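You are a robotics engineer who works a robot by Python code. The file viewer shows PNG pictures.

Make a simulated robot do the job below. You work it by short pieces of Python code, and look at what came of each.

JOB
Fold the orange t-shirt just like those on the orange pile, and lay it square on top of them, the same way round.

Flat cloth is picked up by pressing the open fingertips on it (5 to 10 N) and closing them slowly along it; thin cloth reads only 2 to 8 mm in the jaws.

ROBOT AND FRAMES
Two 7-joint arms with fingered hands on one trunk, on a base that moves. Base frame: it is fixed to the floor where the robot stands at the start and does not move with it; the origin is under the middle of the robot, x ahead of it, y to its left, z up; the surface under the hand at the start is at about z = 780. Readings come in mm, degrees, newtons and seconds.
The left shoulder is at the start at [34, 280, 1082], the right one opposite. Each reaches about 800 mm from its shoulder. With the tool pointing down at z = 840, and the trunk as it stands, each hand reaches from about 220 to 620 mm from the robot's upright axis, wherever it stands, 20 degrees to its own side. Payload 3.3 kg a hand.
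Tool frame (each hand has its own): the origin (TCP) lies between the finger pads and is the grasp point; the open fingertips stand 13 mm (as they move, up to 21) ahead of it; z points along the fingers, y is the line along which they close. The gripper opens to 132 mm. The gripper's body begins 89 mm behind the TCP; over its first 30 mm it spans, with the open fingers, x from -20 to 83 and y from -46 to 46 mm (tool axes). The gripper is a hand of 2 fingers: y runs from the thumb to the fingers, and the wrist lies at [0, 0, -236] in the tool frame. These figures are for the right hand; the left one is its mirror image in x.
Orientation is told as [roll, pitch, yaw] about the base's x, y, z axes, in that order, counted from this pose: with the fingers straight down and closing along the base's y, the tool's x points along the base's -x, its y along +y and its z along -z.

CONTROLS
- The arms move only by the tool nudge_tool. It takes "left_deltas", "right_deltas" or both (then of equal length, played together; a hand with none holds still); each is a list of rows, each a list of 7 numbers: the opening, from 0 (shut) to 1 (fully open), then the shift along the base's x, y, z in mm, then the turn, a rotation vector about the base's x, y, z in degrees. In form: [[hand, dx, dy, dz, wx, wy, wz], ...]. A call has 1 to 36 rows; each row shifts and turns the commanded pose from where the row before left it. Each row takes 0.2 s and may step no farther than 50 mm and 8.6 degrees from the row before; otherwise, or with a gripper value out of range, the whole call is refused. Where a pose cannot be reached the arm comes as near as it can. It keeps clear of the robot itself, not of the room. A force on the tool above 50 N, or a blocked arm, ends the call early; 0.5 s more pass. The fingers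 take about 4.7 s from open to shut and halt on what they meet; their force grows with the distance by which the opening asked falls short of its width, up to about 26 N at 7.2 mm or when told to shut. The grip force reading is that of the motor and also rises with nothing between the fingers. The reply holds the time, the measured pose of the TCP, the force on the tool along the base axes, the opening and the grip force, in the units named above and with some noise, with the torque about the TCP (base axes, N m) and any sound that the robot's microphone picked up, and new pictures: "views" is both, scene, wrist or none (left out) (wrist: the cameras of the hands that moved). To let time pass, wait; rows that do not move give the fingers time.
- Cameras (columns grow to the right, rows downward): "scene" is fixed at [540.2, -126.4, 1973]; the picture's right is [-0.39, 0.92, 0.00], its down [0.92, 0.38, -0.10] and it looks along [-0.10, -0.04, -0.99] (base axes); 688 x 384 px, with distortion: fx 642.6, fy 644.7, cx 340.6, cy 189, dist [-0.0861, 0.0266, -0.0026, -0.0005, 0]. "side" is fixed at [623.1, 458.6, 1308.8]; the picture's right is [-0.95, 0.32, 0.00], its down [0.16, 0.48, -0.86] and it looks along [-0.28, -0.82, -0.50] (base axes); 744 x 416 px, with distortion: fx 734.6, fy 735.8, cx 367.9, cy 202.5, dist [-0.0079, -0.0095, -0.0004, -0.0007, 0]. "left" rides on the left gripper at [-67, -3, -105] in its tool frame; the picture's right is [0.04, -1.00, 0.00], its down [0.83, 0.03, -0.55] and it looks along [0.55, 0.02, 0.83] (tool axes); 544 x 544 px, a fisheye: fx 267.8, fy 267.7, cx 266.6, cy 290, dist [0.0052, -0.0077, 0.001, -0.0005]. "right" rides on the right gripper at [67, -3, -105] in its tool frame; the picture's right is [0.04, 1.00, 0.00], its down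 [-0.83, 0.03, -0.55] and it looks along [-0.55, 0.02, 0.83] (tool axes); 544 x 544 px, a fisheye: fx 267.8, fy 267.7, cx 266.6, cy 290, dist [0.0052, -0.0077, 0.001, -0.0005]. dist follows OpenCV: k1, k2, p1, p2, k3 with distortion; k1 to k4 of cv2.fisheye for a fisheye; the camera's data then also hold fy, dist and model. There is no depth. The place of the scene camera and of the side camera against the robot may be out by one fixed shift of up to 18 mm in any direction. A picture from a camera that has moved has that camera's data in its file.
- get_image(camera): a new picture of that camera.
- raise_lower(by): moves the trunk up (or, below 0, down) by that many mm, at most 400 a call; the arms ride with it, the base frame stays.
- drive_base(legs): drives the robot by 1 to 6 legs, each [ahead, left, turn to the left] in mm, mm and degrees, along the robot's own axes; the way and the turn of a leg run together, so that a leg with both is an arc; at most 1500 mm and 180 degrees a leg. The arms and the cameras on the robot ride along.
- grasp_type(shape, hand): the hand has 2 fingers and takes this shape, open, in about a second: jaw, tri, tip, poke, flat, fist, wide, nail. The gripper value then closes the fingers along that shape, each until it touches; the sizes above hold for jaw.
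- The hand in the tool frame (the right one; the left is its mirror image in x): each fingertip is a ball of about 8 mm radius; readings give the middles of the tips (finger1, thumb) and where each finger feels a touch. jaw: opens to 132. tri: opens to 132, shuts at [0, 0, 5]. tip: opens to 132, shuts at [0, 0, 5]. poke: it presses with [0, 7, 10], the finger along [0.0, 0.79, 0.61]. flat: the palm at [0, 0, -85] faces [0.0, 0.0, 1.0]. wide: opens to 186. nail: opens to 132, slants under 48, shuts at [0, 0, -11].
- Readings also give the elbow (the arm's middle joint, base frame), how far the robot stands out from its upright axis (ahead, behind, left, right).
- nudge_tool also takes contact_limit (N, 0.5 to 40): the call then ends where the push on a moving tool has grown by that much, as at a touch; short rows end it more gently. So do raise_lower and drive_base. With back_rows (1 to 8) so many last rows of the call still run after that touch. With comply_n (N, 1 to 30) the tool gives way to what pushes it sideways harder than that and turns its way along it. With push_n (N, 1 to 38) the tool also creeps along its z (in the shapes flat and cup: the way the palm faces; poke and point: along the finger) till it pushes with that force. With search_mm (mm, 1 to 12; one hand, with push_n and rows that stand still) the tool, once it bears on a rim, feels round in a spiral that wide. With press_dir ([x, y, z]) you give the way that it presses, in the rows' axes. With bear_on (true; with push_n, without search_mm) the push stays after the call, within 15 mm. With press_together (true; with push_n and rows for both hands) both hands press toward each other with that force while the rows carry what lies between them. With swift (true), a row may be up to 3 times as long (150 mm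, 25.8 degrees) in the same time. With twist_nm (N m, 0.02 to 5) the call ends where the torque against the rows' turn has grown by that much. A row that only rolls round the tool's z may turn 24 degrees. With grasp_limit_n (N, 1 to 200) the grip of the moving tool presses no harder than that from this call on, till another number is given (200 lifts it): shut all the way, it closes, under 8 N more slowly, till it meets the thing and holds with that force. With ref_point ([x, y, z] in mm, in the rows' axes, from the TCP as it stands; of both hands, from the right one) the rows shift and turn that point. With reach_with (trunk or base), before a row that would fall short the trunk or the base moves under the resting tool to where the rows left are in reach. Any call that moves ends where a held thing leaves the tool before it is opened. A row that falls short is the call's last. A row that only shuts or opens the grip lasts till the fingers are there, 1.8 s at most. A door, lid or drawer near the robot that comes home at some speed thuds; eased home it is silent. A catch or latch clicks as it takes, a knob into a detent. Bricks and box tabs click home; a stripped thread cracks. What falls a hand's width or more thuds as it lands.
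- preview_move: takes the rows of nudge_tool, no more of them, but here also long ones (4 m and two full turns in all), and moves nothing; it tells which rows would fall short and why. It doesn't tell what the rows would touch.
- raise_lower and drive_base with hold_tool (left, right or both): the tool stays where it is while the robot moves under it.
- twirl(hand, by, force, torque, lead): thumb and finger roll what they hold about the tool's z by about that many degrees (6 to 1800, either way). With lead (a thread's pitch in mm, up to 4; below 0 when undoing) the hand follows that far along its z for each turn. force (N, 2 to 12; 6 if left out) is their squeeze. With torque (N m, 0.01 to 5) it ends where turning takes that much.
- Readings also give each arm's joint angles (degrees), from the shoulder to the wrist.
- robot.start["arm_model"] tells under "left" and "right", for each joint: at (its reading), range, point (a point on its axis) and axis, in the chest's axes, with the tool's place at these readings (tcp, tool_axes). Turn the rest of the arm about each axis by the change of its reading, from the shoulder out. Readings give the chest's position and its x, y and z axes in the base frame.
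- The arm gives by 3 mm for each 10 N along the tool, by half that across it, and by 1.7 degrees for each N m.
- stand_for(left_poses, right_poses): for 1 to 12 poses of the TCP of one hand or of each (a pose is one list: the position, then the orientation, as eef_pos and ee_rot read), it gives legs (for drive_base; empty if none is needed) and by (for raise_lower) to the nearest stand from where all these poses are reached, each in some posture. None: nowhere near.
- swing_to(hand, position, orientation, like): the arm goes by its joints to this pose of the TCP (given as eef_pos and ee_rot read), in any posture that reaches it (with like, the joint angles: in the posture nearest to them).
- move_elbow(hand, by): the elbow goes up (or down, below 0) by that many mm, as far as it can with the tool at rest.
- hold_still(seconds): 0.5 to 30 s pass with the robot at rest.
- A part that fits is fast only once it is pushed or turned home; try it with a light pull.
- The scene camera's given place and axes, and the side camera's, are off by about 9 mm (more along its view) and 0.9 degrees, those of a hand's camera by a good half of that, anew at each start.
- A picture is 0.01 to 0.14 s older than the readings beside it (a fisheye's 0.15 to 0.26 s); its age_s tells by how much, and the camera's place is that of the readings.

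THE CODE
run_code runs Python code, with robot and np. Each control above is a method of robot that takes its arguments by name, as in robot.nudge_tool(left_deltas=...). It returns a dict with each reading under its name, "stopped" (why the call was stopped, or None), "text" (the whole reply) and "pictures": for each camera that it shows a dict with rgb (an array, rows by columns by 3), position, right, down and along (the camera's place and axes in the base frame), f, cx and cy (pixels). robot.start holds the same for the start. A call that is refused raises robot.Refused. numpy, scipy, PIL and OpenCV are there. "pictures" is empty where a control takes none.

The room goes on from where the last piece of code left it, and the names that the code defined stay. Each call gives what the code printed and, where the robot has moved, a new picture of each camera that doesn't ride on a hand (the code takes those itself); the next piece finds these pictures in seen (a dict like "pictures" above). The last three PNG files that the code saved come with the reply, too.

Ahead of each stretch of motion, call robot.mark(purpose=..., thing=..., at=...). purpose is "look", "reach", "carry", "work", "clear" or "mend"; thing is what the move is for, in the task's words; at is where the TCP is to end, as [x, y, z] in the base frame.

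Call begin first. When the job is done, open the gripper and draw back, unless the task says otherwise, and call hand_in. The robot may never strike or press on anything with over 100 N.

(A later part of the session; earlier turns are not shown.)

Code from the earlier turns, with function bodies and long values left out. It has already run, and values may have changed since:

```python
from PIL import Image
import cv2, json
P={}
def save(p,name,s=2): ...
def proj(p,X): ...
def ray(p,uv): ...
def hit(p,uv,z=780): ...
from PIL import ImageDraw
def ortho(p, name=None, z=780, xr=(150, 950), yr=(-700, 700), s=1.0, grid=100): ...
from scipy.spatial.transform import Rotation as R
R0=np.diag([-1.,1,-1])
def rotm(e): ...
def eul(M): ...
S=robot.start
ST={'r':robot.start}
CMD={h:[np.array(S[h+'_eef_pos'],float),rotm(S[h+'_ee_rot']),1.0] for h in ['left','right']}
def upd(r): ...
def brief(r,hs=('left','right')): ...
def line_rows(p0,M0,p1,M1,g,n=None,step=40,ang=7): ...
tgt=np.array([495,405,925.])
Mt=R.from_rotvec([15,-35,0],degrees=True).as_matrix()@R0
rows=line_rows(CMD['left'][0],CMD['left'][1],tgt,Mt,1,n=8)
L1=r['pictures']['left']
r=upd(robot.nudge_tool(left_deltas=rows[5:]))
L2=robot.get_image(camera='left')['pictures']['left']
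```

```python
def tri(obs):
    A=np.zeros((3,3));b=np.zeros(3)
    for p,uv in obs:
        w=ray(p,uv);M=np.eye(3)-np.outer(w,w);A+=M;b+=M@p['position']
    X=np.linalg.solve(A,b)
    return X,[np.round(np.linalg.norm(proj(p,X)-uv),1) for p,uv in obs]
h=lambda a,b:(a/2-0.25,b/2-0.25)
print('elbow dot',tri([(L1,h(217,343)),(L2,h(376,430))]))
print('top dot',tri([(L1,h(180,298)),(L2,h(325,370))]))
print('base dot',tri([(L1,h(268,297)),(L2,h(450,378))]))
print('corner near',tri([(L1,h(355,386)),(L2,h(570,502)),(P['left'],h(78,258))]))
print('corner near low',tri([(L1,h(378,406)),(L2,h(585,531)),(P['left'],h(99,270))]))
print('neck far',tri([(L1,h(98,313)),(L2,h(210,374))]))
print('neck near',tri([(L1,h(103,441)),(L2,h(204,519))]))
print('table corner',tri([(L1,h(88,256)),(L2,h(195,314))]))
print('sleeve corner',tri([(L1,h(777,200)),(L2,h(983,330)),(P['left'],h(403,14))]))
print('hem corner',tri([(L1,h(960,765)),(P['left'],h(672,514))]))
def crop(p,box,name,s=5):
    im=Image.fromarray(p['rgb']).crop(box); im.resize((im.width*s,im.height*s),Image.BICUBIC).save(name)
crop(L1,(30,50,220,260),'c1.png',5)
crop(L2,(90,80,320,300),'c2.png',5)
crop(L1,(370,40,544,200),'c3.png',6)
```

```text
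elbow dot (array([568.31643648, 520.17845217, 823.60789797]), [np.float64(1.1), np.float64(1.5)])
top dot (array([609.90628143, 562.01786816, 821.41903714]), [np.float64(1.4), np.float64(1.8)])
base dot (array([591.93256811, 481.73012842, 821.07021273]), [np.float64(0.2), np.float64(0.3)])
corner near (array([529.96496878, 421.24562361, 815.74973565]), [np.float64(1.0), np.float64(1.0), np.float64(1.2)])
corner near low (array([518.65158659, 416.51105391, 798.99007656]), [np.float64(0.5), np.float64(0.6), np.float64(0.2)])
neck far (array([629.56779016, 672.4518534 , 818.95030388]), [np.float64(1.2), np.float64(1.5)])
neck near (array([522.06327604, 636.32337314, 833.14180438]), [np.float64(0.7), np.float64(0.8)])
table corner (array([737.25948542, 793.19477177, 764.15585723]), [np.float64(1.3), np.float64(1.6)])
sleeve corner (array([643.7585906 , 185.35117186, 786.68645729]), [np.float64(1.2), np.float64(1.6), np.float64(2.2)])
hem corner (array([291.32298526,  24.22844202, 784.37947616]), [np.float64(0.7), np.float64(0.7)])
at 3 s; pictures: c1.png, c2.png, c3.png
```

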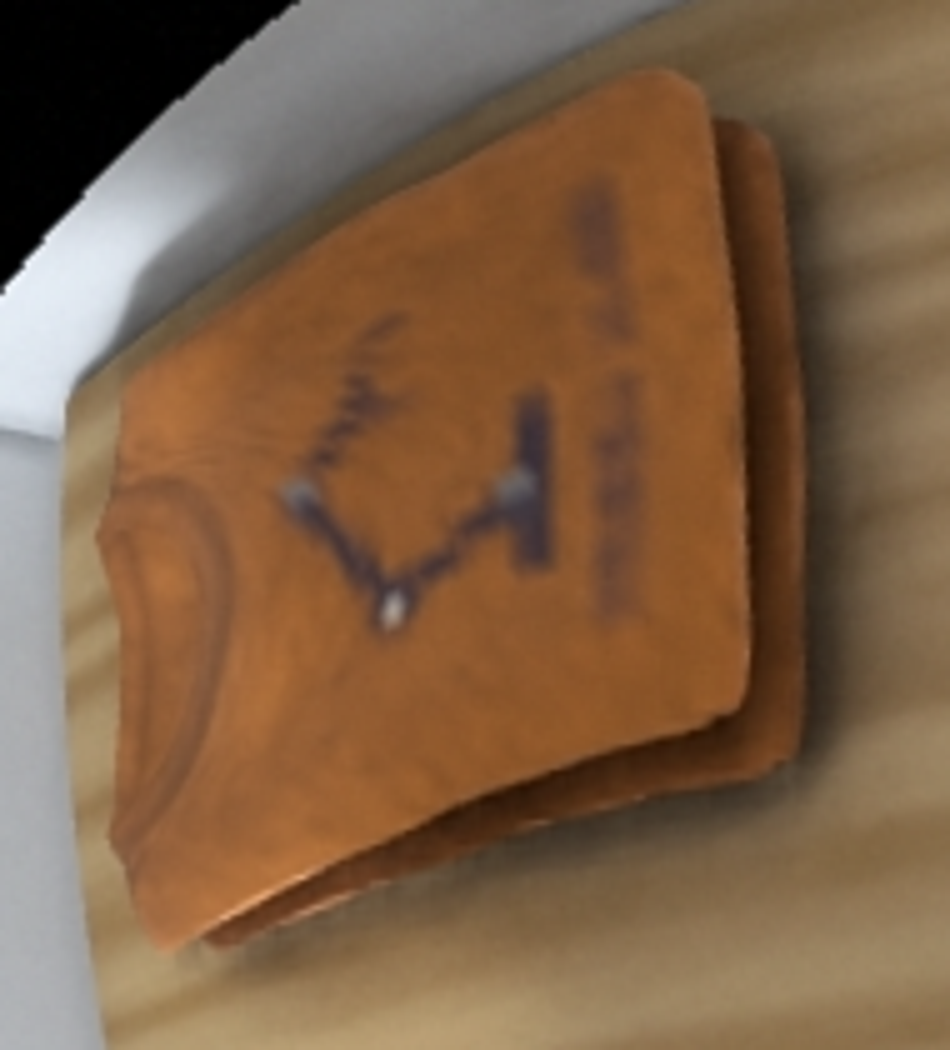

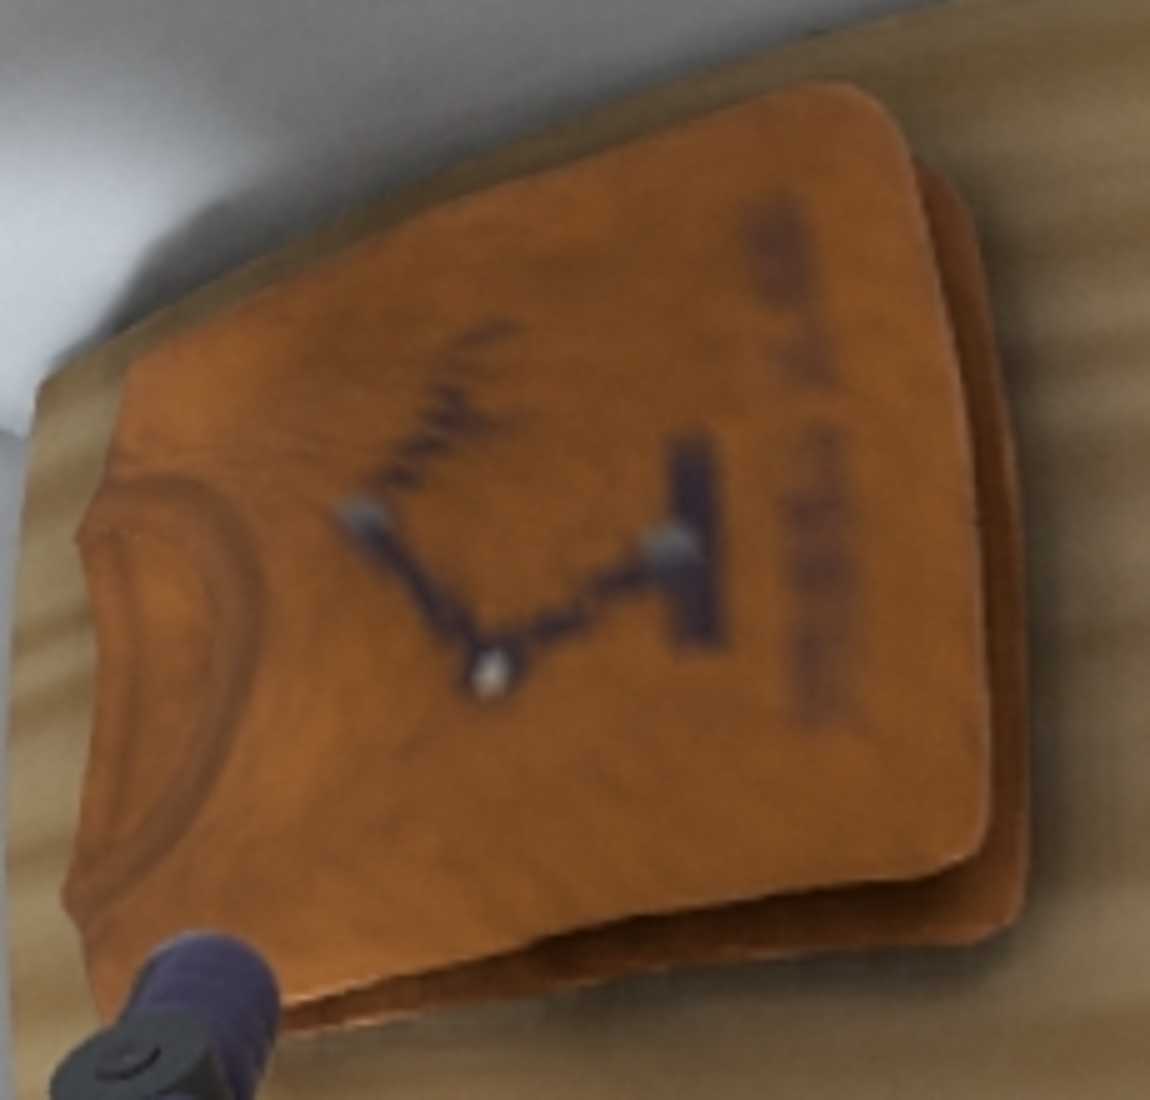

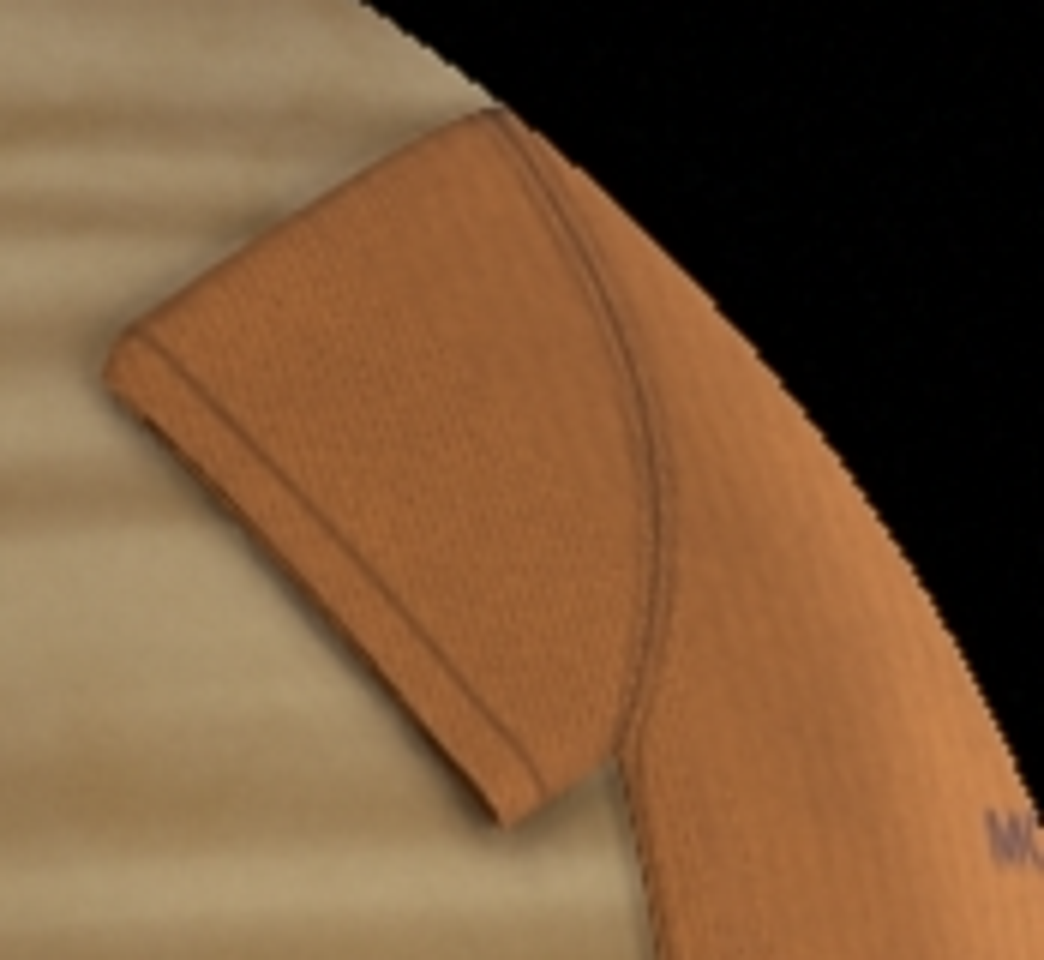

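```python
TH=np.radians(9.6); U=np.array([np.cos(TH),np.sin(TH),0]); V=np.array([-np.sin(TH),np.cos(TH),0]); Z=np.array([0,0,1.])
def W(u,v,z): return u*U+v*V+z*Z
def T(X): X=np.array(X); return np.array([X@U,X@V,X[2]])
def orthoT(p,name=None,z=783,ur=(200,900),vr=(-700,700),s=1.0,grid=100,marks=()):
    us=np.arange(ur[1],ur[0],-1/s); vs=np.arange(vr[1],vr[0],-1/s)
    Vv,Uu=np.meshgrid(vs,us)
    X=Uu[...,None]*U+Vv[...,None]*V+z*Z
    uv=proj(p,X).astype(np.float32)
    im=cv2.remap(p['rgb'],uv[...,0],uv[...,1],cv2.INTER_CUBIC)
    I=Image.fromarray(im); D=ImageDraw.Draw(I,'RGBA')
    if grid:
        for x in range(int(np.ceil(ur[0]/grid)*grid),ur[1],grid):
            D.line([(0,(ur[1]-x)*s),(I.width,(ur[1]-x)*s)],fill=(0,255,255,70)); D.text((2,(ur[1]-x)*s),str(x),fill=(0,0,255,255))
        for y in range(int(np.ceil(vr[0]/grid)*grid),vr[1],grid):
            D.line([((vr[1]-y)*s,0),((vr[1]-y)*s,I.height)],fill=(0,255,255,70)); D.text(((vr[1]-y)*s+2,2),str(y),fill=(0,0,255,255))
    for m in marks:
        a,b=(vr[1]-m[1])*s,(ur[1]-m[0])*s; D.ellipse([a-3,b-3,a+3,b+3],outline=(0,255,0,255))
    if name: I.save(name)
    return I
def hcat(ims,name):
    I=Image.new('RGB',(sum(i.width for i in ims),max(i.height for i in ims))); x=0
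    for i in ims: I.paste(i,(x,0)); x+=i.width
    I.save(name)
hcat([orthoT(L,z=820,ur=(520,860),vr=(280,640),s=2,grid=50) for L in (L1,L2)],'pile.png')
SC0=seen['scene'] if 'scene' in seen else robot.get_image(camera='scene')['pictures']['scene']
orthoT(SC0,'shirt.png',ur=(220,860),vr=(-540,120),s=1.8,grid=50)
hcat([Image.fromarray(P['left']['rgb'][270:490,220:420]).resize((700,770),Image.BICUBIC),Image.fromarray(SC0['rgb'][0:160,370:570]).resize((800,640),Image.BICUBIC)],'body.png')
for uv in [(88,256)]: print(T(hit(L1,h(*uv),780)),T(hit(L2,h(195,314),780)))
print('wall corner line',T(tri([(L1,h(30,266)),(L2,h(150,315))])[0]))
```

```text
[846.57111129 639.05605761 780.        ] [837.01482621 635.23001117 780.        ]
wall corner line [724.39053128 509.10014378 913.1367163 ]
at 3 s; pictures: pile.png, shirt.png, body.png
```

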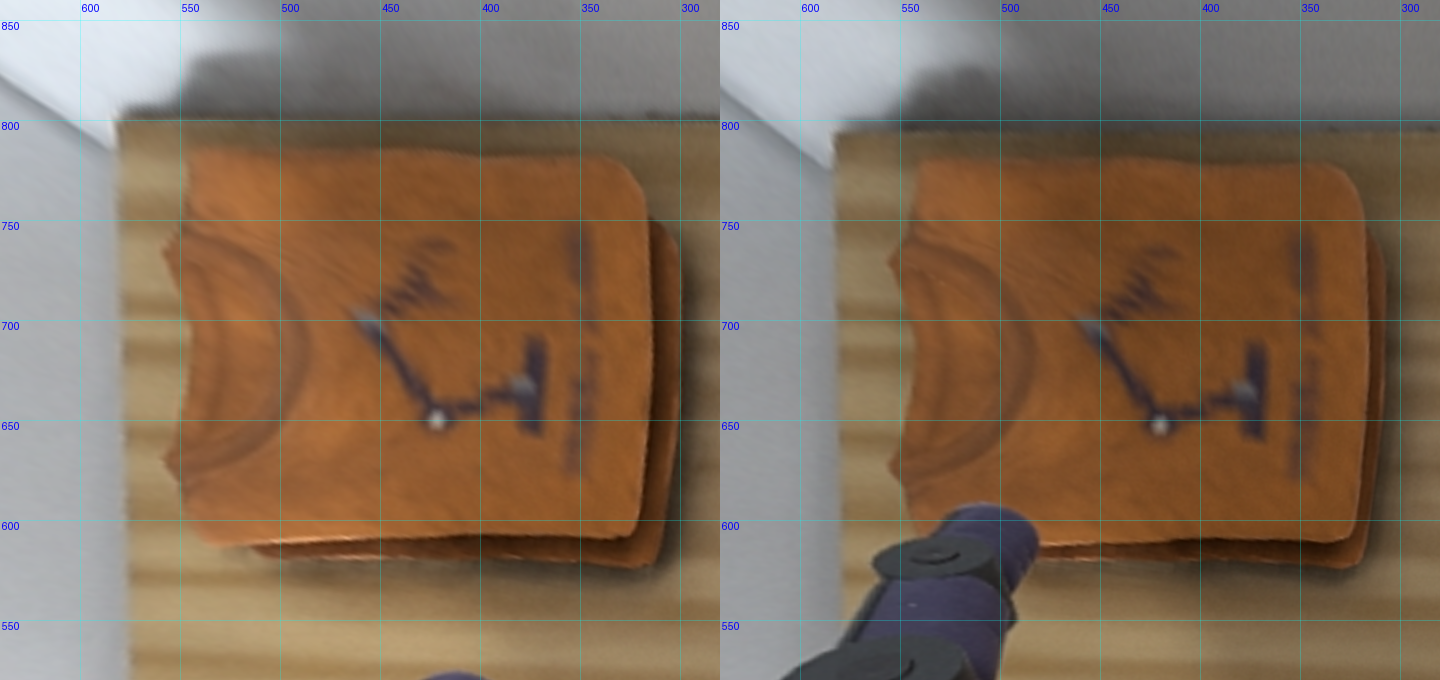

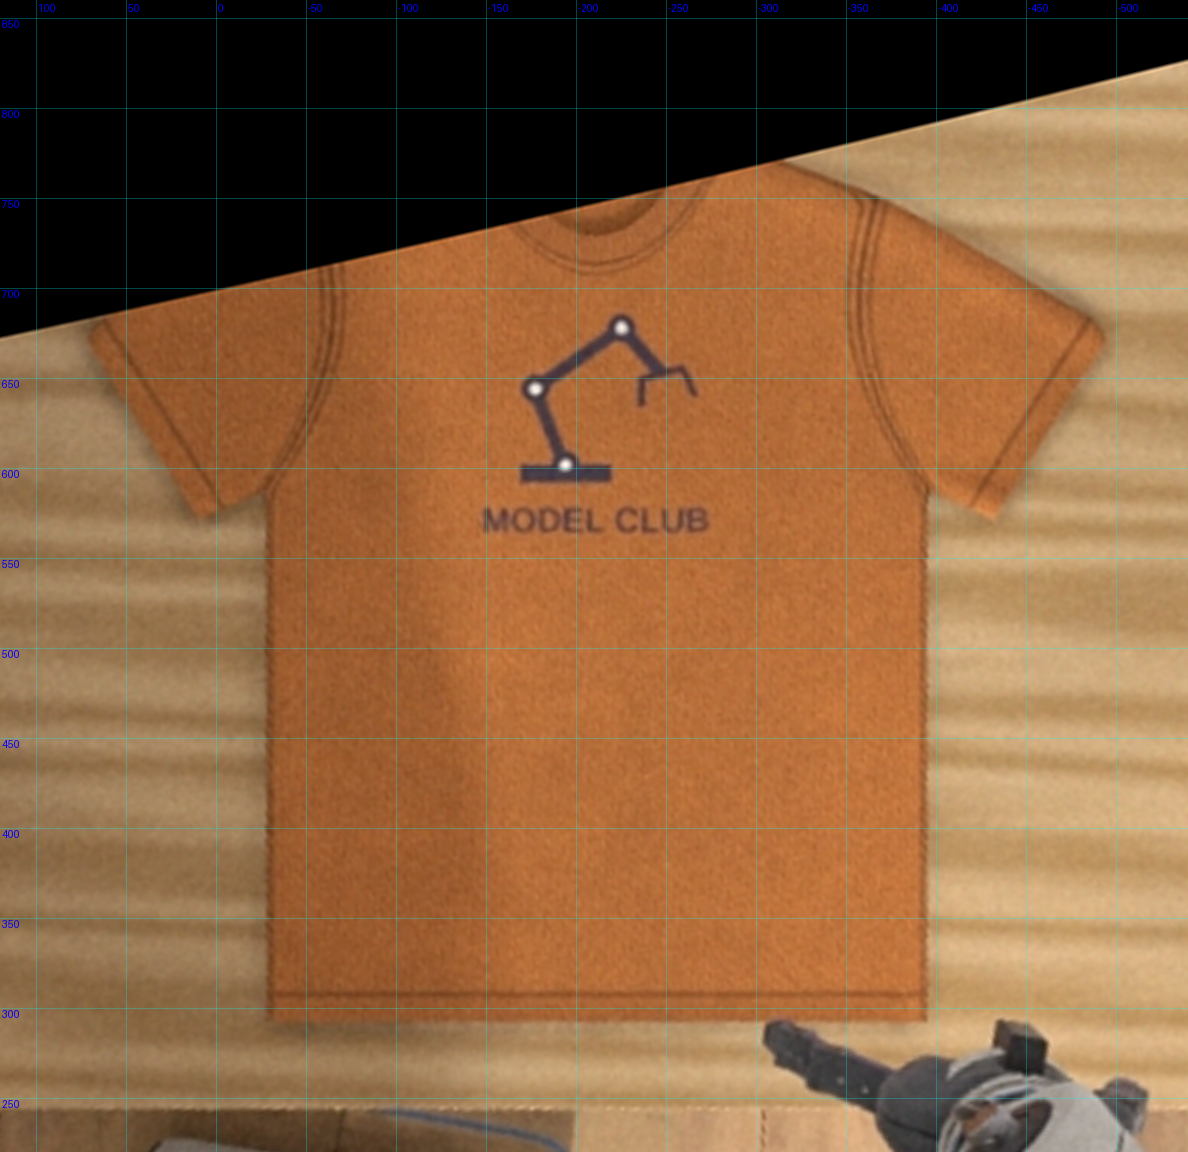

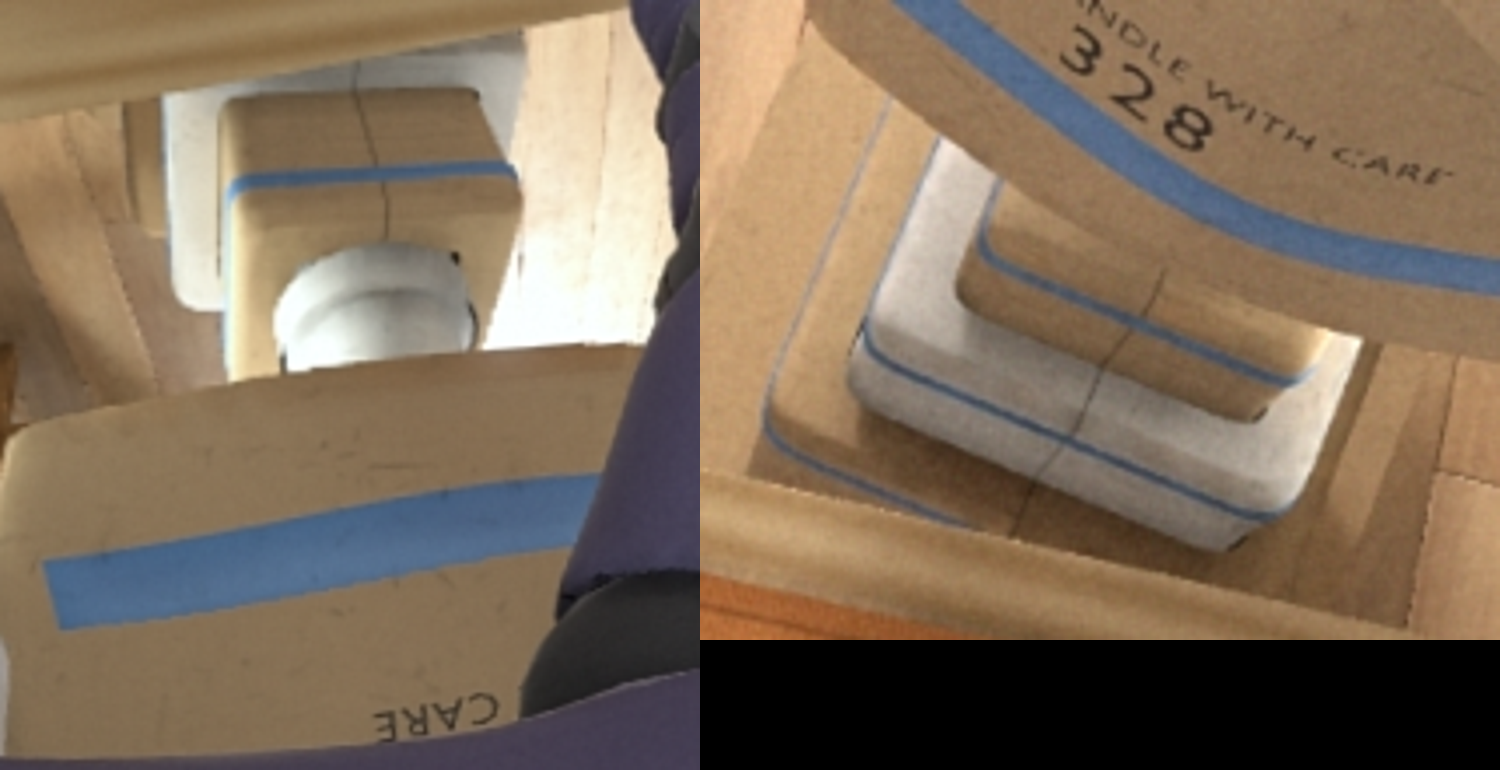

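```python
pl=lambda a,b:(220+a/3.5-.5,270+b/3.5-.5); ps=lambda a,b:(370+(a-700)/4-.5,b/4-.5)
print('tan box stripe',tri([(P['left'],pl(379,175)),(P['scene'],ps(1143,325))]))
print('white box',tri([(P['left'],pl(357,62)),(P['scene'],ps(1085,410))]))
print('E',tri([(P['left'],pl(385,725)),(P['scene'],ps(1437,175))]))
print('328 2',tri([(P['side'],(694,148)),(P['scene'],ps(1135,90))]))
print('stripe end',tri([(P['left'],pl(52,595)),(P['scene'],(614,75))]))
# chest lower front edge at y=0
def hit_y(p,uv,y=0):
    w=ray(p,uv); return p['position']+w*(y-p['position'][1])/w[1]
for uv in [(612,185),(622,150),(635,100),(650,240),(700,290),(720,320),(700,350)]: print(uv,hit_y(P['side'],uv,0).round())
print(hit_y(P['left'],pl(400,360),0))
def pose(p,M): return list(map(float,p))+list(map(float,eul(M)))
def Rz(a): return R.from_euler('z',a,degrees=True).as_matrix()
def Ry(a): return R.from_euler('y',a,degrees=True).as_matrix()
def Rx(a): return R.from_euler('x',a,degrees=True).as_matrix()
for tilt in [0,20,35]:
    r=robot.stand_for(left_poses=[pose(W(315,-306,793),Rz(9.6)@R0)],right_poses=[pose(W(745,-306,793),Rz(9.6)@Ry(-tilt)@R0)])
    print(tilt,r['text'])
r=robot.raise_lower
print(ST['r']['text'])
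```

```text
tan box stripe (array([101.28865584,   1.29547765, 696.4128301 ]), [np.float64(0.6), np.float64(0.6)])
white box (array([ 1.25088591e+02, -1.96476013e-01,  6.06247641e+02]), [np.float64(1.7), np.float64(1.8)])
E (array([ 113.65076158,   51.55792551, 1021.33475317]), [np.float64(0.7), np.float64(0.6)])
328 2 (array([107.23432708, -62.51869628, 986.27220789]), [np.float64(6.7), np.float64(4.0)])
stripe end (array([ 93.01613479, 176.87104821, 952.31306555]), [np.float64(0.5), np.float64(0.5)])
(612, 185) [ 243.    0. 1002.]
(622, 150) [ 239.    0. 1035.]
(635, 100) [ 236.   -0. 1080.]
(650, 240) [188.  -0. 934.]
(700, 290) [109.   0. 856.]
(720, 320) [ 68.   0. 807.]
(700, 350) [ 84.   0. 769.]
[ 43.57921713   0.         792.3726626 ]
0 legs: None
by: None
20 legs: None
by: None
35 legs: None
by: None
time: 3.3
left_eef_pos: [493.6, 406.0, 925.6]
left_ee_rot: [17.1, -34.7, -5.5]
left_wrist_force: [-0.6, 0.5, 0.4]
left_torque: [-0.08, -0.06, -0.08]
left_grip_width: 131.9
left_grasp_force: 0.1
left_shape: jaw
left_fingertips: [[-0.1, 74.0, 5.1], [1.2, -75.1, 5.4]]
left_joint angles: [139.7, 48.1, -130.9, 116.8, -69.5, -14.5, -118.3]
left_elbow: [195.0, 483.0, 1219.0]
right_eef_pos: [371.3, -302.3, 1048.5]
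right_ee_rot: [0.0, 0.1, 0.0]
right_wrist_force: [0.1, -0.3, 0.1]
right_torque: [0.04, 0.01, 0.0]
right_grip_width: 131.9
right_grasp_force: 0.1
right_shape: jaw
right_fingertips: [[0.0, 73.7, 5.7], [-0.4, -74.3, 5.1]]
right_joint angles: [161.5, 24.0, -139.0, 95.6, -77.0, 56.7, 50.9]
right_elbow: [159.0, -382.0, 1326.0]
left joints allow a turn about the tool's z of: [50.0, -290.0]
trunk travel left (down, up): [-364.0, 397.0]
robot x, y, heading: [-0.3, 2.4, 0.0]
stands out: [510.0, 280.0, 560.0, 460.0]
chest position: [18.3, 0.5, 1082.1]
chest axes: [[0.9974, 0.0, -0.0725], [-0.0001, 1.0, -0.0005], [0.0725, 0.0005, 0.9974]]
at 3 s; pictures: scene, side
```

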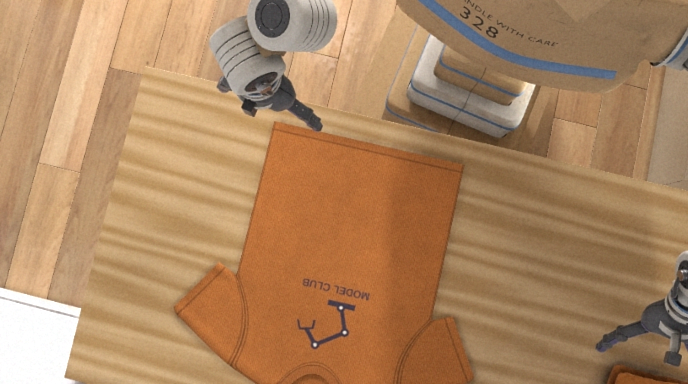

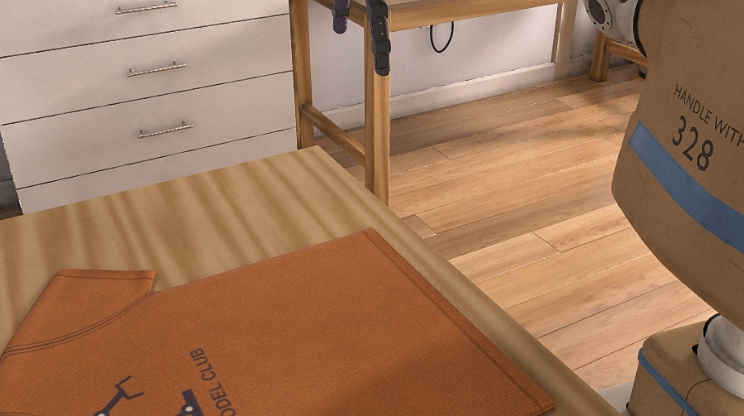

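```python
from scipy.optimize import least_squares
AM=robot.start['arm_model']
class Arm:
    def __init__(s,h):
        m=AM[h]; s.h=h; s.q0=np.array(m['at']); s.pt=np.array(m['point']); s.ax=np.array(m['axis']); s.ax/=np.linalg.norm(s.ax,axis=1)[:,None]
        s.rng=np.array(m['range']); s.tcp=np.array(m['tcp']); s.M=np.array(m['tool_axes']).T
        s.M=R.from_matrix(s.M).as_matrix()
        s.K=[np.array([[0,-a[2],a[1]],[a[2],0,-a[0]],[-a[1],a[0],0]]) for a in s.ax]; s.K2=[k@k for k in s.K]
    def fk(s,q):
        Rm=np.eye(3); t=np.zeros(3); pts=[]; axs=[]
        d=np.radians(np.array(q)-s.q0)
        for i in range(7):
            pts.append(Rm@s.pt[i]+t); axs.append(Rm@s.ax[i])
            Ri=np.eye(3)+np.sin(d[i])*s.K[i]+(1-np.cos(d[i]))*s.K2[i]
            t=t+Rm@(s.pt[i]-Ri@s.pt[i]); Rm=Rm@Ri
        return Rm@s.tcp+t,Rm@s.M,np.array(pts),np.array(axs)
    def ik(s,p,M,q,it=60,center=0.15):
        q=np.array(q,float); lo=s.rng[:,0]+2; hi=s.rng[:,1]-2
        for k in range(it):
            pp,MM,pts,axs=s.fk(q)
            e=np.r_[(p-pp)/300,R.from_matrix(M@MM.T).as_rotvec()]
            J=np.r_[np.cross(axs,pp-pts).T/300,axs.T]
            m=np.minimum(q-lo,hi-q)
            g=np.where(q-lo<hi-q,1,-1)*np.clip(1-m/30,0,1)**2*center*(k<it-10)
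            w=np.ones(7)
            for rep in range(2):
                Jw=J*w; Ji=Jw.T@np.linalg.inv(Jw@Jw.T+2e-3*np.eye(6))
                dq=w*(Ji@e+(np.eye(7)-Ji@Jw)@g)
                w=np.where(((q<=lo+.01)&(dq<0))|((q>=hi-.01)&(dq>0)),0,w)
            dq=np.degrees(dq); mx=np.abs(dq).max()
            if mx>12: dq*=12/mx
            q=np.clip(q+dq,lo,hi)
        pp,MM,pts,axs=s.fk(q)
        return q,np.linalg.norm(p-pp),np.degrees(np.linalg.norm(R.from_matrix(M@MM.T).as_rotvec())),pts
ARM={h_:Arm(h_) for h_ in ['left','right']}
r=ST['r']; C=np.array(r['chest axes']).T; c=np.array(r['chest position'])
for h_ in ARM:
    p,M,pts,_=ARM[h_].fk(r[h_+'_joint angles']); print(C@p+c,r[h_+'_eef_pos'],eul(C@M)); print((pts@C.T+c).round())
    print(np.linalg.norm(pts[1]-pts[3]),np.linalg.norm(pts[3]-pts[5]),np.linalg.norm(pts[5]-p))
def chest(u,v,hd,dz=0):
    Rb=Rz(9.6+hd); return W(u,v,0)+Rb@np.array([18.5,-2,1082+dz]),Rb@Ry(4.16)
def solve(h_,p,M,st,q=None,it=60):
    c,C=chest(*st); a=ARM[h_]
    q,e1,e2,pts=a.ik(C.T@(p-c),C.T@M,a.q0 if q is None else q,it)
    return q,e1,e2,pts@C.T+c,pts
def TM(yaw=0,pitch=0,roll=0): # table frame: tilt forward by pitch about closing axis, then yaw
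    return Rz(9.6+yaw)@Ry(-pitch)@Rx(roll)@R0
for st in [(80,-306,0,0),(80,-306,30,0),(70,-450,30,0),(70,-500,45,0),(80,-150,0,0),(70,-400,30,80),(70,-550,40,0)]:
    print('stand',st)
    for h_,p,M in [('left',W(315,-306,793),TM()),('right',W(745,-306,793),TM(0,20)),('right',W(745,-306,793),TM(0,35))]:
        q,e1,e2,pts,pc=solve(h_,p,M,st); print('  ',h_,q.round(),round(e1),round(e2),'elbow',pc[3].round(),'wrist',pc[5].round())
```

```text
[490.59156432 406.62215078 928.19526569] [493.6, 406.0, 925.6] [ 16.97756391 -34.96254258  -5.47147541]
[[  34.  216. 1081.]
 [  34.  282. 1081.]
 [  75.  347. 1123.]
 [ 194.  484. 1219.]
 [ 328.  341. 1178.]
 [ 355.  350. 1113.]
 [ 387.  363. 1070.]]
292.5240384783371 234.19775991676113 236.3340453341219
[ 367.35715865 -301.71814157 1050.7181761 ] [371.3, -302.3, 1048.5] [-0.12598862 -0.0109265  -0.10072496]
[[  34. -213. 1082.]
 [  34. -279. 1082.]
 [  65. -314. 1156.]
 [ 159. -380. 1327.]
 [ 321. -264. 1326.]
 [ 367. -301. 1287.]
 [ 367. -301. 1232.]]
292.6057092613472 226.54534408672873 236.35638345896285
stand (80, -306, 0, 0)
   left [ 117.  -15. -106.  112.  -62.   13.  -53.] 0 0 elbow [263. 180. 121.] wrist [220.   2. -37.]
   right [ 101.  -21. -145.   30.  -39.   30.   75.] 51 8 elbow [ 282. -160.   30.] wrist [509. -56. -36.]
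   right [ 73. -21. -34.  25. -10. -63. -41.] 19 1 elbow [ 277. -160.  -56.] wrist [504. -15. -59.]
stand (80, -306, 30, 0)
   left [101. -21. -91.  97. -79.   7. -91.] 48 6 elbow [273. 150.  52.] wrist [215. -48. -36.]
   right [ 108.   21. -124.   65.  -63.    5.   75.] 0 0 elbow [ 287. -363.   73.] wrist [ 491. -290.  -31.]
   right [ 108.   25. -123.   83.  -63.  -19.   88.] 0 0 elbow [ 282. -379.   70.] wrist [ 446. -263.  -63.]
stand (70, -450, 30, 0)
   left [ 117.  -12. -109.  104.  -61.   16.  -94.] 0 0 elbow [268. 192. 119.] wrist [269.   4. -33.]
   right [  97.  -11. -145.   19.  -57.   34.   78.] 22 3 elbow [ 299. -206.   15.] wrist [ 539. -180.  -30.]
   right [  94.  -15. -139.   18.  -59.   13.   77.] 0 0 elbow [ 293. -186.   -1.] wrist [ 526. -143.  -57.]
stand (70, -500, 45, 0)
   left [ 115.  -19. -111.   88.  -63.   21. -117.] 0 0 elbow [260. 160. 106.] wrist [295. -34. -31.]
   right [  99.    0. -144.   23.  -62.   32.   79.] 0 0 elbow [ 307. -265.   24.] wrist [ 542. -281.  -28.]
   right [ 102.   10. -125.   52.  -67.   -8.   90.] 0 0 elbow [ 304. -307.   46.] wrist [ 506. -242.  -59.]
stand (80, -150, 0, 0)
   left [100. -21. -92.  89. -77.   6. -69.] 64 9 elbow [273. 150.  48.] wrist [243. -58. -36.]
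   right [  96.  -13. -145.   17.  -47.   38.   56.] 18 3 elbow [ 297. -199.    9.] wrist [ 545. -161.  -29.]
   right [  98.    1. -118.   45.  -49.   -4.   51.] 0 0 elbow [ 306. -260.   32.] wrist [ 517. -154.  -58.]
stand (70, -400, 30, 80)
   left [  93.  -21. -105.   88.  -76.   -1. -101.] 0 0 elbow [278. 151.   7.] wrist [ 250.  -39. -115.]
   right [  87.   -8. -145.   14.  -52.   30.   75.] 9 1 elbow [ 300. -222.  -37.] wrist [ 540. -216. -107.]
   right [  89.    2. -119.   41.  -56.  -16.   74.] 0 0 elbow [ 308. -266.  -19.] wrist [ 507. -186. -139.]
stand (70, -550, 40, 0)
   left [ 117.   -8. -115.   96.  -60.   20. -116.] 0 0 elbow [276. 217. 119.] wrist [329.  31. -29.]
   right [  96.  -10. -145.   16.  -58.   35.   83.] 40 6 elbow [ 301. -215.    8.] wrist [ 543. -205.  -30.]
   right [  91.  -15. -145.   11.  -61.   18.   82.] 20 2 elbow [ 294. -188.  -15.] wrist [ 531. -168.  -57.]
at 3 s; pictures: none, as the robot has not moved
```

```python
sc=P['scene']
for nm,uv,z in [('tan R',(441,62),696),('tan Rside',(445,45),696),('tan L',(519,96),696),('white c',ps(1072,440),585),('white R',(412,85),585),('white Rside',(429,35),585),('white L',(515,129),585)]:
    print(nm,hit(sc,uv,z).round())
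print('base corner',tri([(sc,(387,106)),(P['right'],h(650,165))]))
print('white corner',tri([(sc,(412,85)),(P['right'],h(712,130))]))
print('tan corner',tri([(sc,(441,62)),(P['right'],h(790,72))]))
print('plate',hit(P['right'],h(580,232),120).round(),hit(P['right'],h(565,150),120).round(),hit(P['right'],h(580,232),200).round())
# left wall baseboard at floor
for p,uv in [(P['left'],h(88,672)),(P['left'],h(0,850)),(L1,h(200,850)),(L1,h(110,950)),(P['left'],h(360,628))]:
    print('floor pt',T(hit(p,uv,0)).round())
print('other table leg',T(hit(P['side'],(380,205),0)).round(),'drawers',T(hit(P['side'],(296,148),0)).round())
print('far wall',T(hit(sc,(0,288),0)).round(),T(hit(sc,(80,307),0)).round())
crop(P['left'],(0,250,240,544),'c1.png',4)
crop(P['right'],(250,0,500,180),'c2.png',5)
```

```text
tan R [ 97. -88. 696.]
tan Rside [ 60. -94. 696.]
tan L [101.  85. 696.]
white c [140.  -2. 585.]
white R [ 132. -125.  585.]
white Rside [  11. -133.  585.]
white L [135. 122. 585.]
base corner (array([ 150.15028911, -162.38482538,  406.69967814]), [np.float64(1.3), np.float64(1.1)])
white corner (array([ 123.29962063, -125.39946161,  555.70505935]), [np.float64(0.1), np.float64(0.1)])
tan corner (array([ 83.64023366, -89.76233901, 677.44168529]), [np.float64(3.2), np.float64(3.3)])
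plate [ 233. -226.  120.] [  73. -260.  120.] [ 239. -232.  200.]
floor pt [-321. 2014.    0.]
floor pt [-2852.  7549.     0.]
floor pt [-514. 1859.    0.]
floor pt [-1781.  3744.     0.]
floor pt [-312.  696.    0.]
other table leg [ -411. -1594.     0.] drawers [ -335. -2155.     0.]
far wall [  852. -1225.     0.] [ 847. -961.    0.]
at 3 s; pictures: c1.png, c2.png
```

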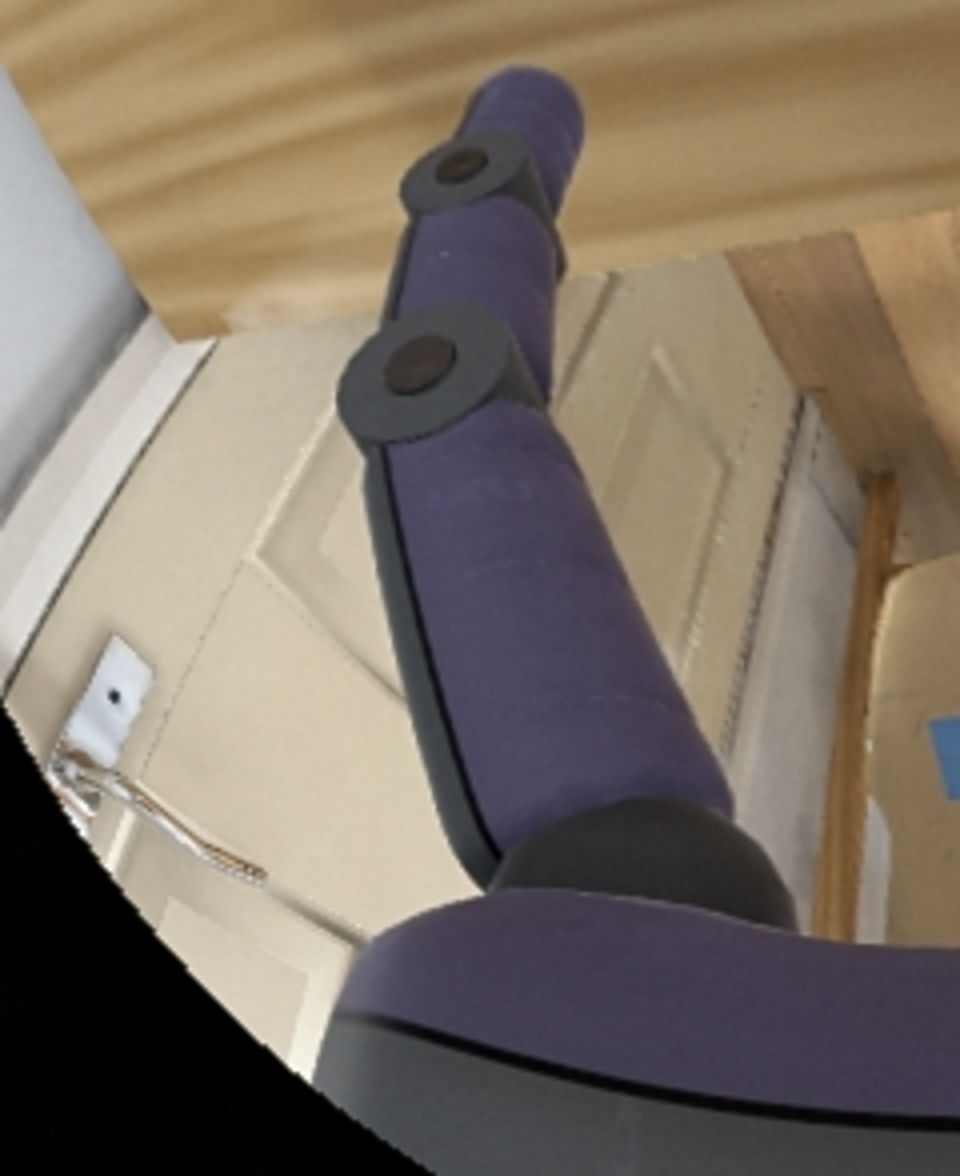

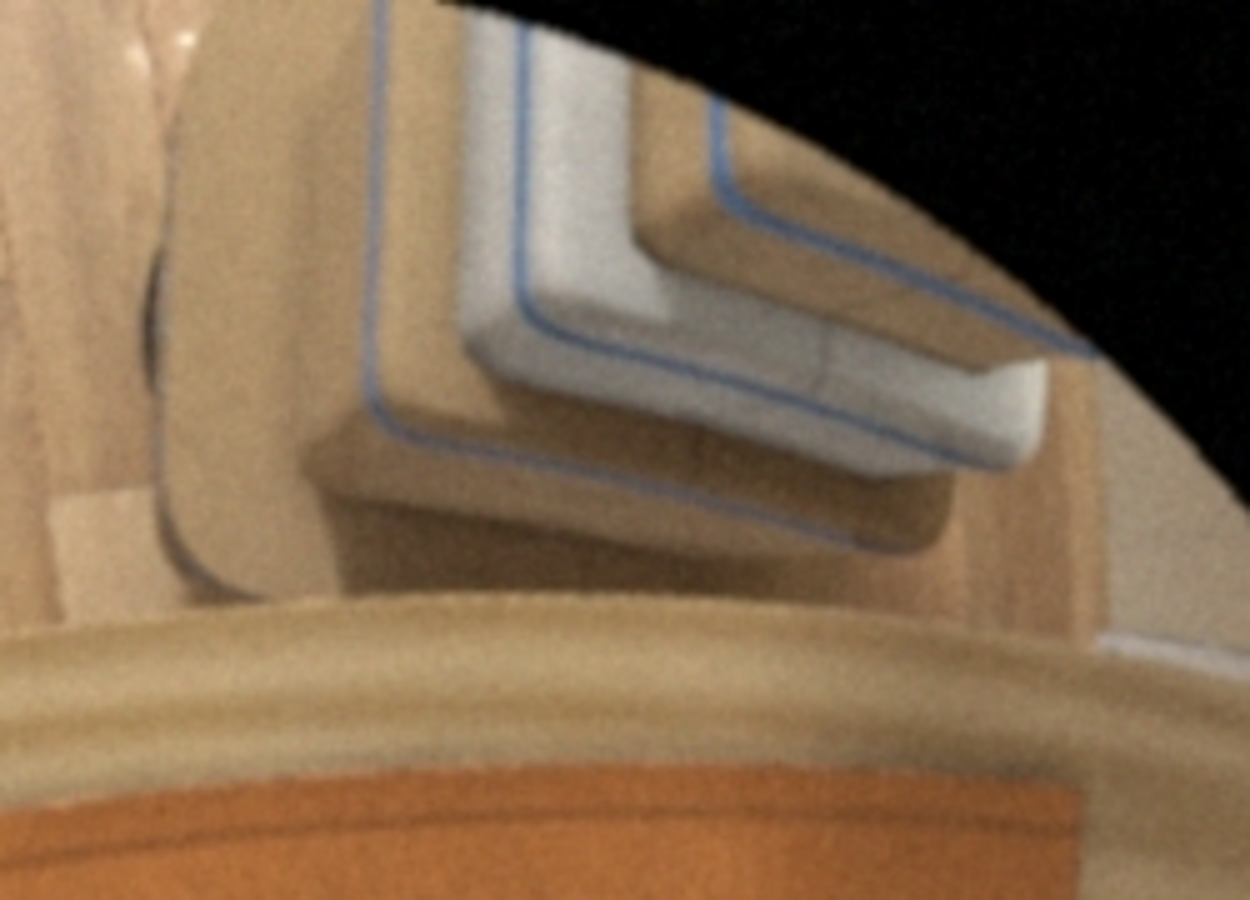

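```python
def OR(yaw,tu=0,tv=0):
    # table frame: yaw about z, then lean the fingers toward +u by tu and toward +v by tv (one rotation vector)
    return Rz(9.6)@R.from_rotvec([tv,-tu,0],degrees=True).as_matrix()@Rz(yaw)@R0
def segpts(a,b,n=6): return a+np.linspace(0,1,n)[:,None]*(b-a)
def chest_clear(pc,tcp):
    P_=np.r_[segpts(pc[2]+0.35*(pc[3]-pc[2]),pc[3]),segpts(pc[3],pc[5]),segpts(pc[5],tcp)]
    d=np.maximum(np.abs(P_-np.array([0,0,-60]))-np.array([100,205,170]),0)
    return np.linalg.norm(d,axis=1).min()-45
def run_keys(keys,st,q0=None,verbose=True,n=4):
    out={}
    qs=dict(q0) if q0 else {'left':np.array([120,0,-110,100,-60,15,60.]),'right':np.array([105,15,-125,60,-60,0,-100.])}
    worst=0
    for i,k in enumerate(keys):
        res={}
        for h_ in k:
            if i>0 and h_ in keys[i-1]:
                p0,M0=keys[i-1][h_];p1,M1=k[h_]; rv=R.from_matrix(M1@M0.T).as_rotvec()
                for j in range(1,n):
                    qs[h_]=solve(h_,p0+(p1-p0)*j/n,R.from_rotvec(rv*j/n).as_matrix()@M0,st,qs[h_],15)[0]
            q,e1,e2,pts,pc=solve(h_,*k[h_],st,qs[h_],50); qs[h_]=q
            c,C=chest(*st); cl=chest_clear(pc,C.T@(k[h_][0]-c))
            mg=np.minimum(q-ARM[h_].rng[:,0],ARM[h_].rng[:,1]-q).min()
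            res[h_]=np.r_[segpts(pts[3],pts[5]),segpts(pts[5],k[h_][0])]
            worst=max(worst,e1+5*e2)
            if verbose: print('  ',i,h_[0],q.round(),'err',round(e1),round(e2),'mg',round(mg),'chest',round(cl),'elb',T(pts[3]).round())
        if verbose and len(res)==2: print('      arms apart',np.linalg.norm(res['left'][:,None]-res['right'][None],axis=2).min().round())
    return worst,qs
def line_key(cu,cv,z,ang,tl,tr,lean=0,half=216):
    # ang: direction hem->shoulder in table frame (0=+u, -90=-v); tl,tr lean along the line; lean: across the line (toward the flap side)
    d=np.array([np.cos(np.radians(ang)),np.sin(np.radians(ang))])
    Mf=lambda t: Rz(9.6+ang)@Rx(lean)@Ry(-t)@Rz(180)@R0
    return {'left':(W(cu-half*d[0],cv-half*d[1],z),Mf(tl)),'right':(W(cu+half*d[0],cv+half*d[1],z),Mf(tr))}
keys=[line_key(531,-116,790,0,0,30),line_key(531,-140,950,-8,0,35,5),line_key(550,-170,1080,-45,0,25,25),line_key(660,-190,1170,-90,0,10,55),line_key(600,-190,1020,-90,0,10,45),line_key(330,-190,805,-90,0,10,20)]
for st in [(100,-270,20,0),(95,-280,30,0),(100,-230,15,0)]:
    print(st); run_keys(keys,st)
```

```text
(100, -270, 20, 0)
   0 l [ 119.   -2. -111.  124.  -59.    9.  104.] err 0 0 mg 20 chest 38 elb [ 301.   61. 1194.]
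   0 r [  99.  -21. -145.   30.  -50.   19.  -93.] err 28 5 mg 2 chest 18 elb [ 439. -319. 1084.]
      arms apart 236.0
   1 l [ 147.    2. -101.  119.  -59.   41.   93.] err 0 0 mg 23 chest 32 elb [ 212.   52. 1310.]
   1 r [ 119.  -21. -145.   33.  -61.   31.  -89.] err 1 0 mg 2 chest 5 elb [ 424. -324. 1171.]
      arms apart 220.0
   2 l [ 165.    3. -113.  104.  -72.   44.   26.] err 0 0 mg 5 chest 43 elb [ 138.   32. 1355.]
   2 r [ 149.    9. -131.   78.  -70.   24.  -49.] err 0 0 mg 14 chest 49 elb [ 408. -483. 1309.]
      arms apart 333.0
   3 l [ 142.    8. -118.   66.  -47.   15.  -39.] err 0 0 mg 28 chest 48 elb [ 222.   90. 1291.]
   3 r [ 168.   15. -130.  105.  -79.   10.    4.] err 0 0 mg 2 chest 71 elb [ 339. -541. 1352.]
      arms apart 391.0
   4 l [ 135.   18. -117.   94.  -49.   -0.  -29.] err 0 0 mg 30 chest 76 elb [ 222.  143. 1260.]
   4 r [ 160.   14. -129.  131.  -73.    7.   32.] err 0 0 mg 10 chest 67 elb [ 371. -525. 1337.]
      arms apart 391.0
   5 l [ 137.   16. -145.  142.  -33.  -17.   -5.] err 12 2 mg 2 chest 72 elb [ 225.  140. 1259.]
   5 r [ 123.  -21. -106.  142.  -71.   13.   90.] err 46 6 mg 2 chest -8 elb [ 404. -320. 1200.]
      arms apart 325.0
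(95, -280, 30, 0)
   0 l [ 117.   -8. -110.  112.  -60.   13.   90.] err 0 0 mg 15 chest 27 elb [ 248.   55. 1186.]
   0 r [  93.  -19. -145.   13.  -60.   23. -101.] err 7 1 mg 2 chest 22 elb [ 444. -276. 1054.]
      arms apart 207.0
   1 l [ 146.   -5. -103.  108.  -59.   42.   79.] err 0 0 mg 18 chest 12 elb [ 168.   24. 1305.]
   1 r [ 124.   -2. -130.   56.  -70.   12.  -85.] err 0 0 mg 14 chest 35 elb [ 476. -348. 1209.]
      arms apart 260.0
   2 l [ 162.   -5. -114.   92.  -69.   43.   16.] err 0 0 mg 8 chest 22 elb [ 113.   -4. 1344.]
   2 r [ 155.   20. -134.   91.  -75.   20.  -44.] err 0 0 mg 9 chest 79 elb [ 438. -499. 1318.]
      arms apart 333.0
   3 l [ 136.  -10. -121.   39.  -41.   29.  -44.] err 0 0 mg 13 chest 5 elb [ 213.   27. 1259.]
   3 r [ 168.   17. -137.  107.  -82.   10.    8.] err 39 2 mg 2 chest 76 elb [ 384. -515. 1349.]
      arms apart 364.0
   4 l [ 130.    5. -115.   76.  -45.    7.  -38.] err 0 0 mg 28 chest 46 elb [ 196.  102. 1243.]
   4 r [ 165.   21. -131.  141.  -78.   11.   40.] err 0 0 mg 3 chest 80 elb [ 400. -524. 1341.]
      arms apart 391.0
   5 l [ 120.   24. -119.  133.  -56.  -14.  -16.] err 0 0 mg 11 chest 95 elb [ 159.  189. 1189.]
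   5 r [ 121.  -21. -108.  142.  -69.   16.  103.] err 56 9 mg 2 chest -10 elb [ 406. -276. 1195.]
      arms apart 306.0
(100, -230, 15, 0)
   0 l [ 118.   -6. -108.  124.  -60.    9.  113.] err 0 0 mg 17 chest 30 elb [ 332.   63. 1191.]
   0 r [ 101.  -21. -145.   34.  -47.   18.  -93.] err 26 5 mg 2 chest 17 elb [ 433. -308. 1091.]
      arms apart 228.0
   1 l [147.  -0. -98. 118. -59.  42. 102.] err 0 0 mg 23 chest 24 elb [ 243.   66. 1310.]
   1 r [ 117.  -21. -136.   29.  -65.   25.  -99.] err 0 0 mg 2 chest 5 elb [ 418. -309. 1165.]
      arms apart 208.0
   2 l [ 167.    1. -111.  105.  -74.   47.   33.] err 0 0 mg 3 chest 39 elb [ 157.   54. 1358.]
   2 r [ 148.   10. -130.   77.  -68.   23.  -54.] err 0 0 mg 16 chest 51 elb [ 394. -471. 1305.]
      arms apart 332.0
   3 l [ 145.   11. -116.   74.  -53.    9.  -33.] err 0 0 mg 25 chest 54 elb [ 239.  127. 1300.]
   3 r [ 166.   19. -128.  104.  -77.    7.   -2.] err 0 0 mg 4 chest 78 elb [ 326. -535. 1346.]
      arms apart 391.0
   4 l [ 138.   19. -116.  101.  -54.   -3.  -20.] err 0 0 mg 30 chest 75 elb [ 249.  170. 1270.]
   4 r [ 159.   19. -129.  130.  -73.    3.   25.] err 0 0 mg 11 chest 76 elb [ 357. -526. 1330.]
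      arms apart 391.0
   5 l [ 140.    2. -145.  142.  -28.  -15.   11.] err 27 4 mg 2 chest 35 elb [ 273.  100. 1277.]
   5 r [ 143.  -21. -122.  142.  -43.    8.   80.] err 70 9 mg 2 chest -32 elb [ 352. -322. 1270.]
      arms apart 301.0
at 3 s; pictures: none, as the robot has not moved
```

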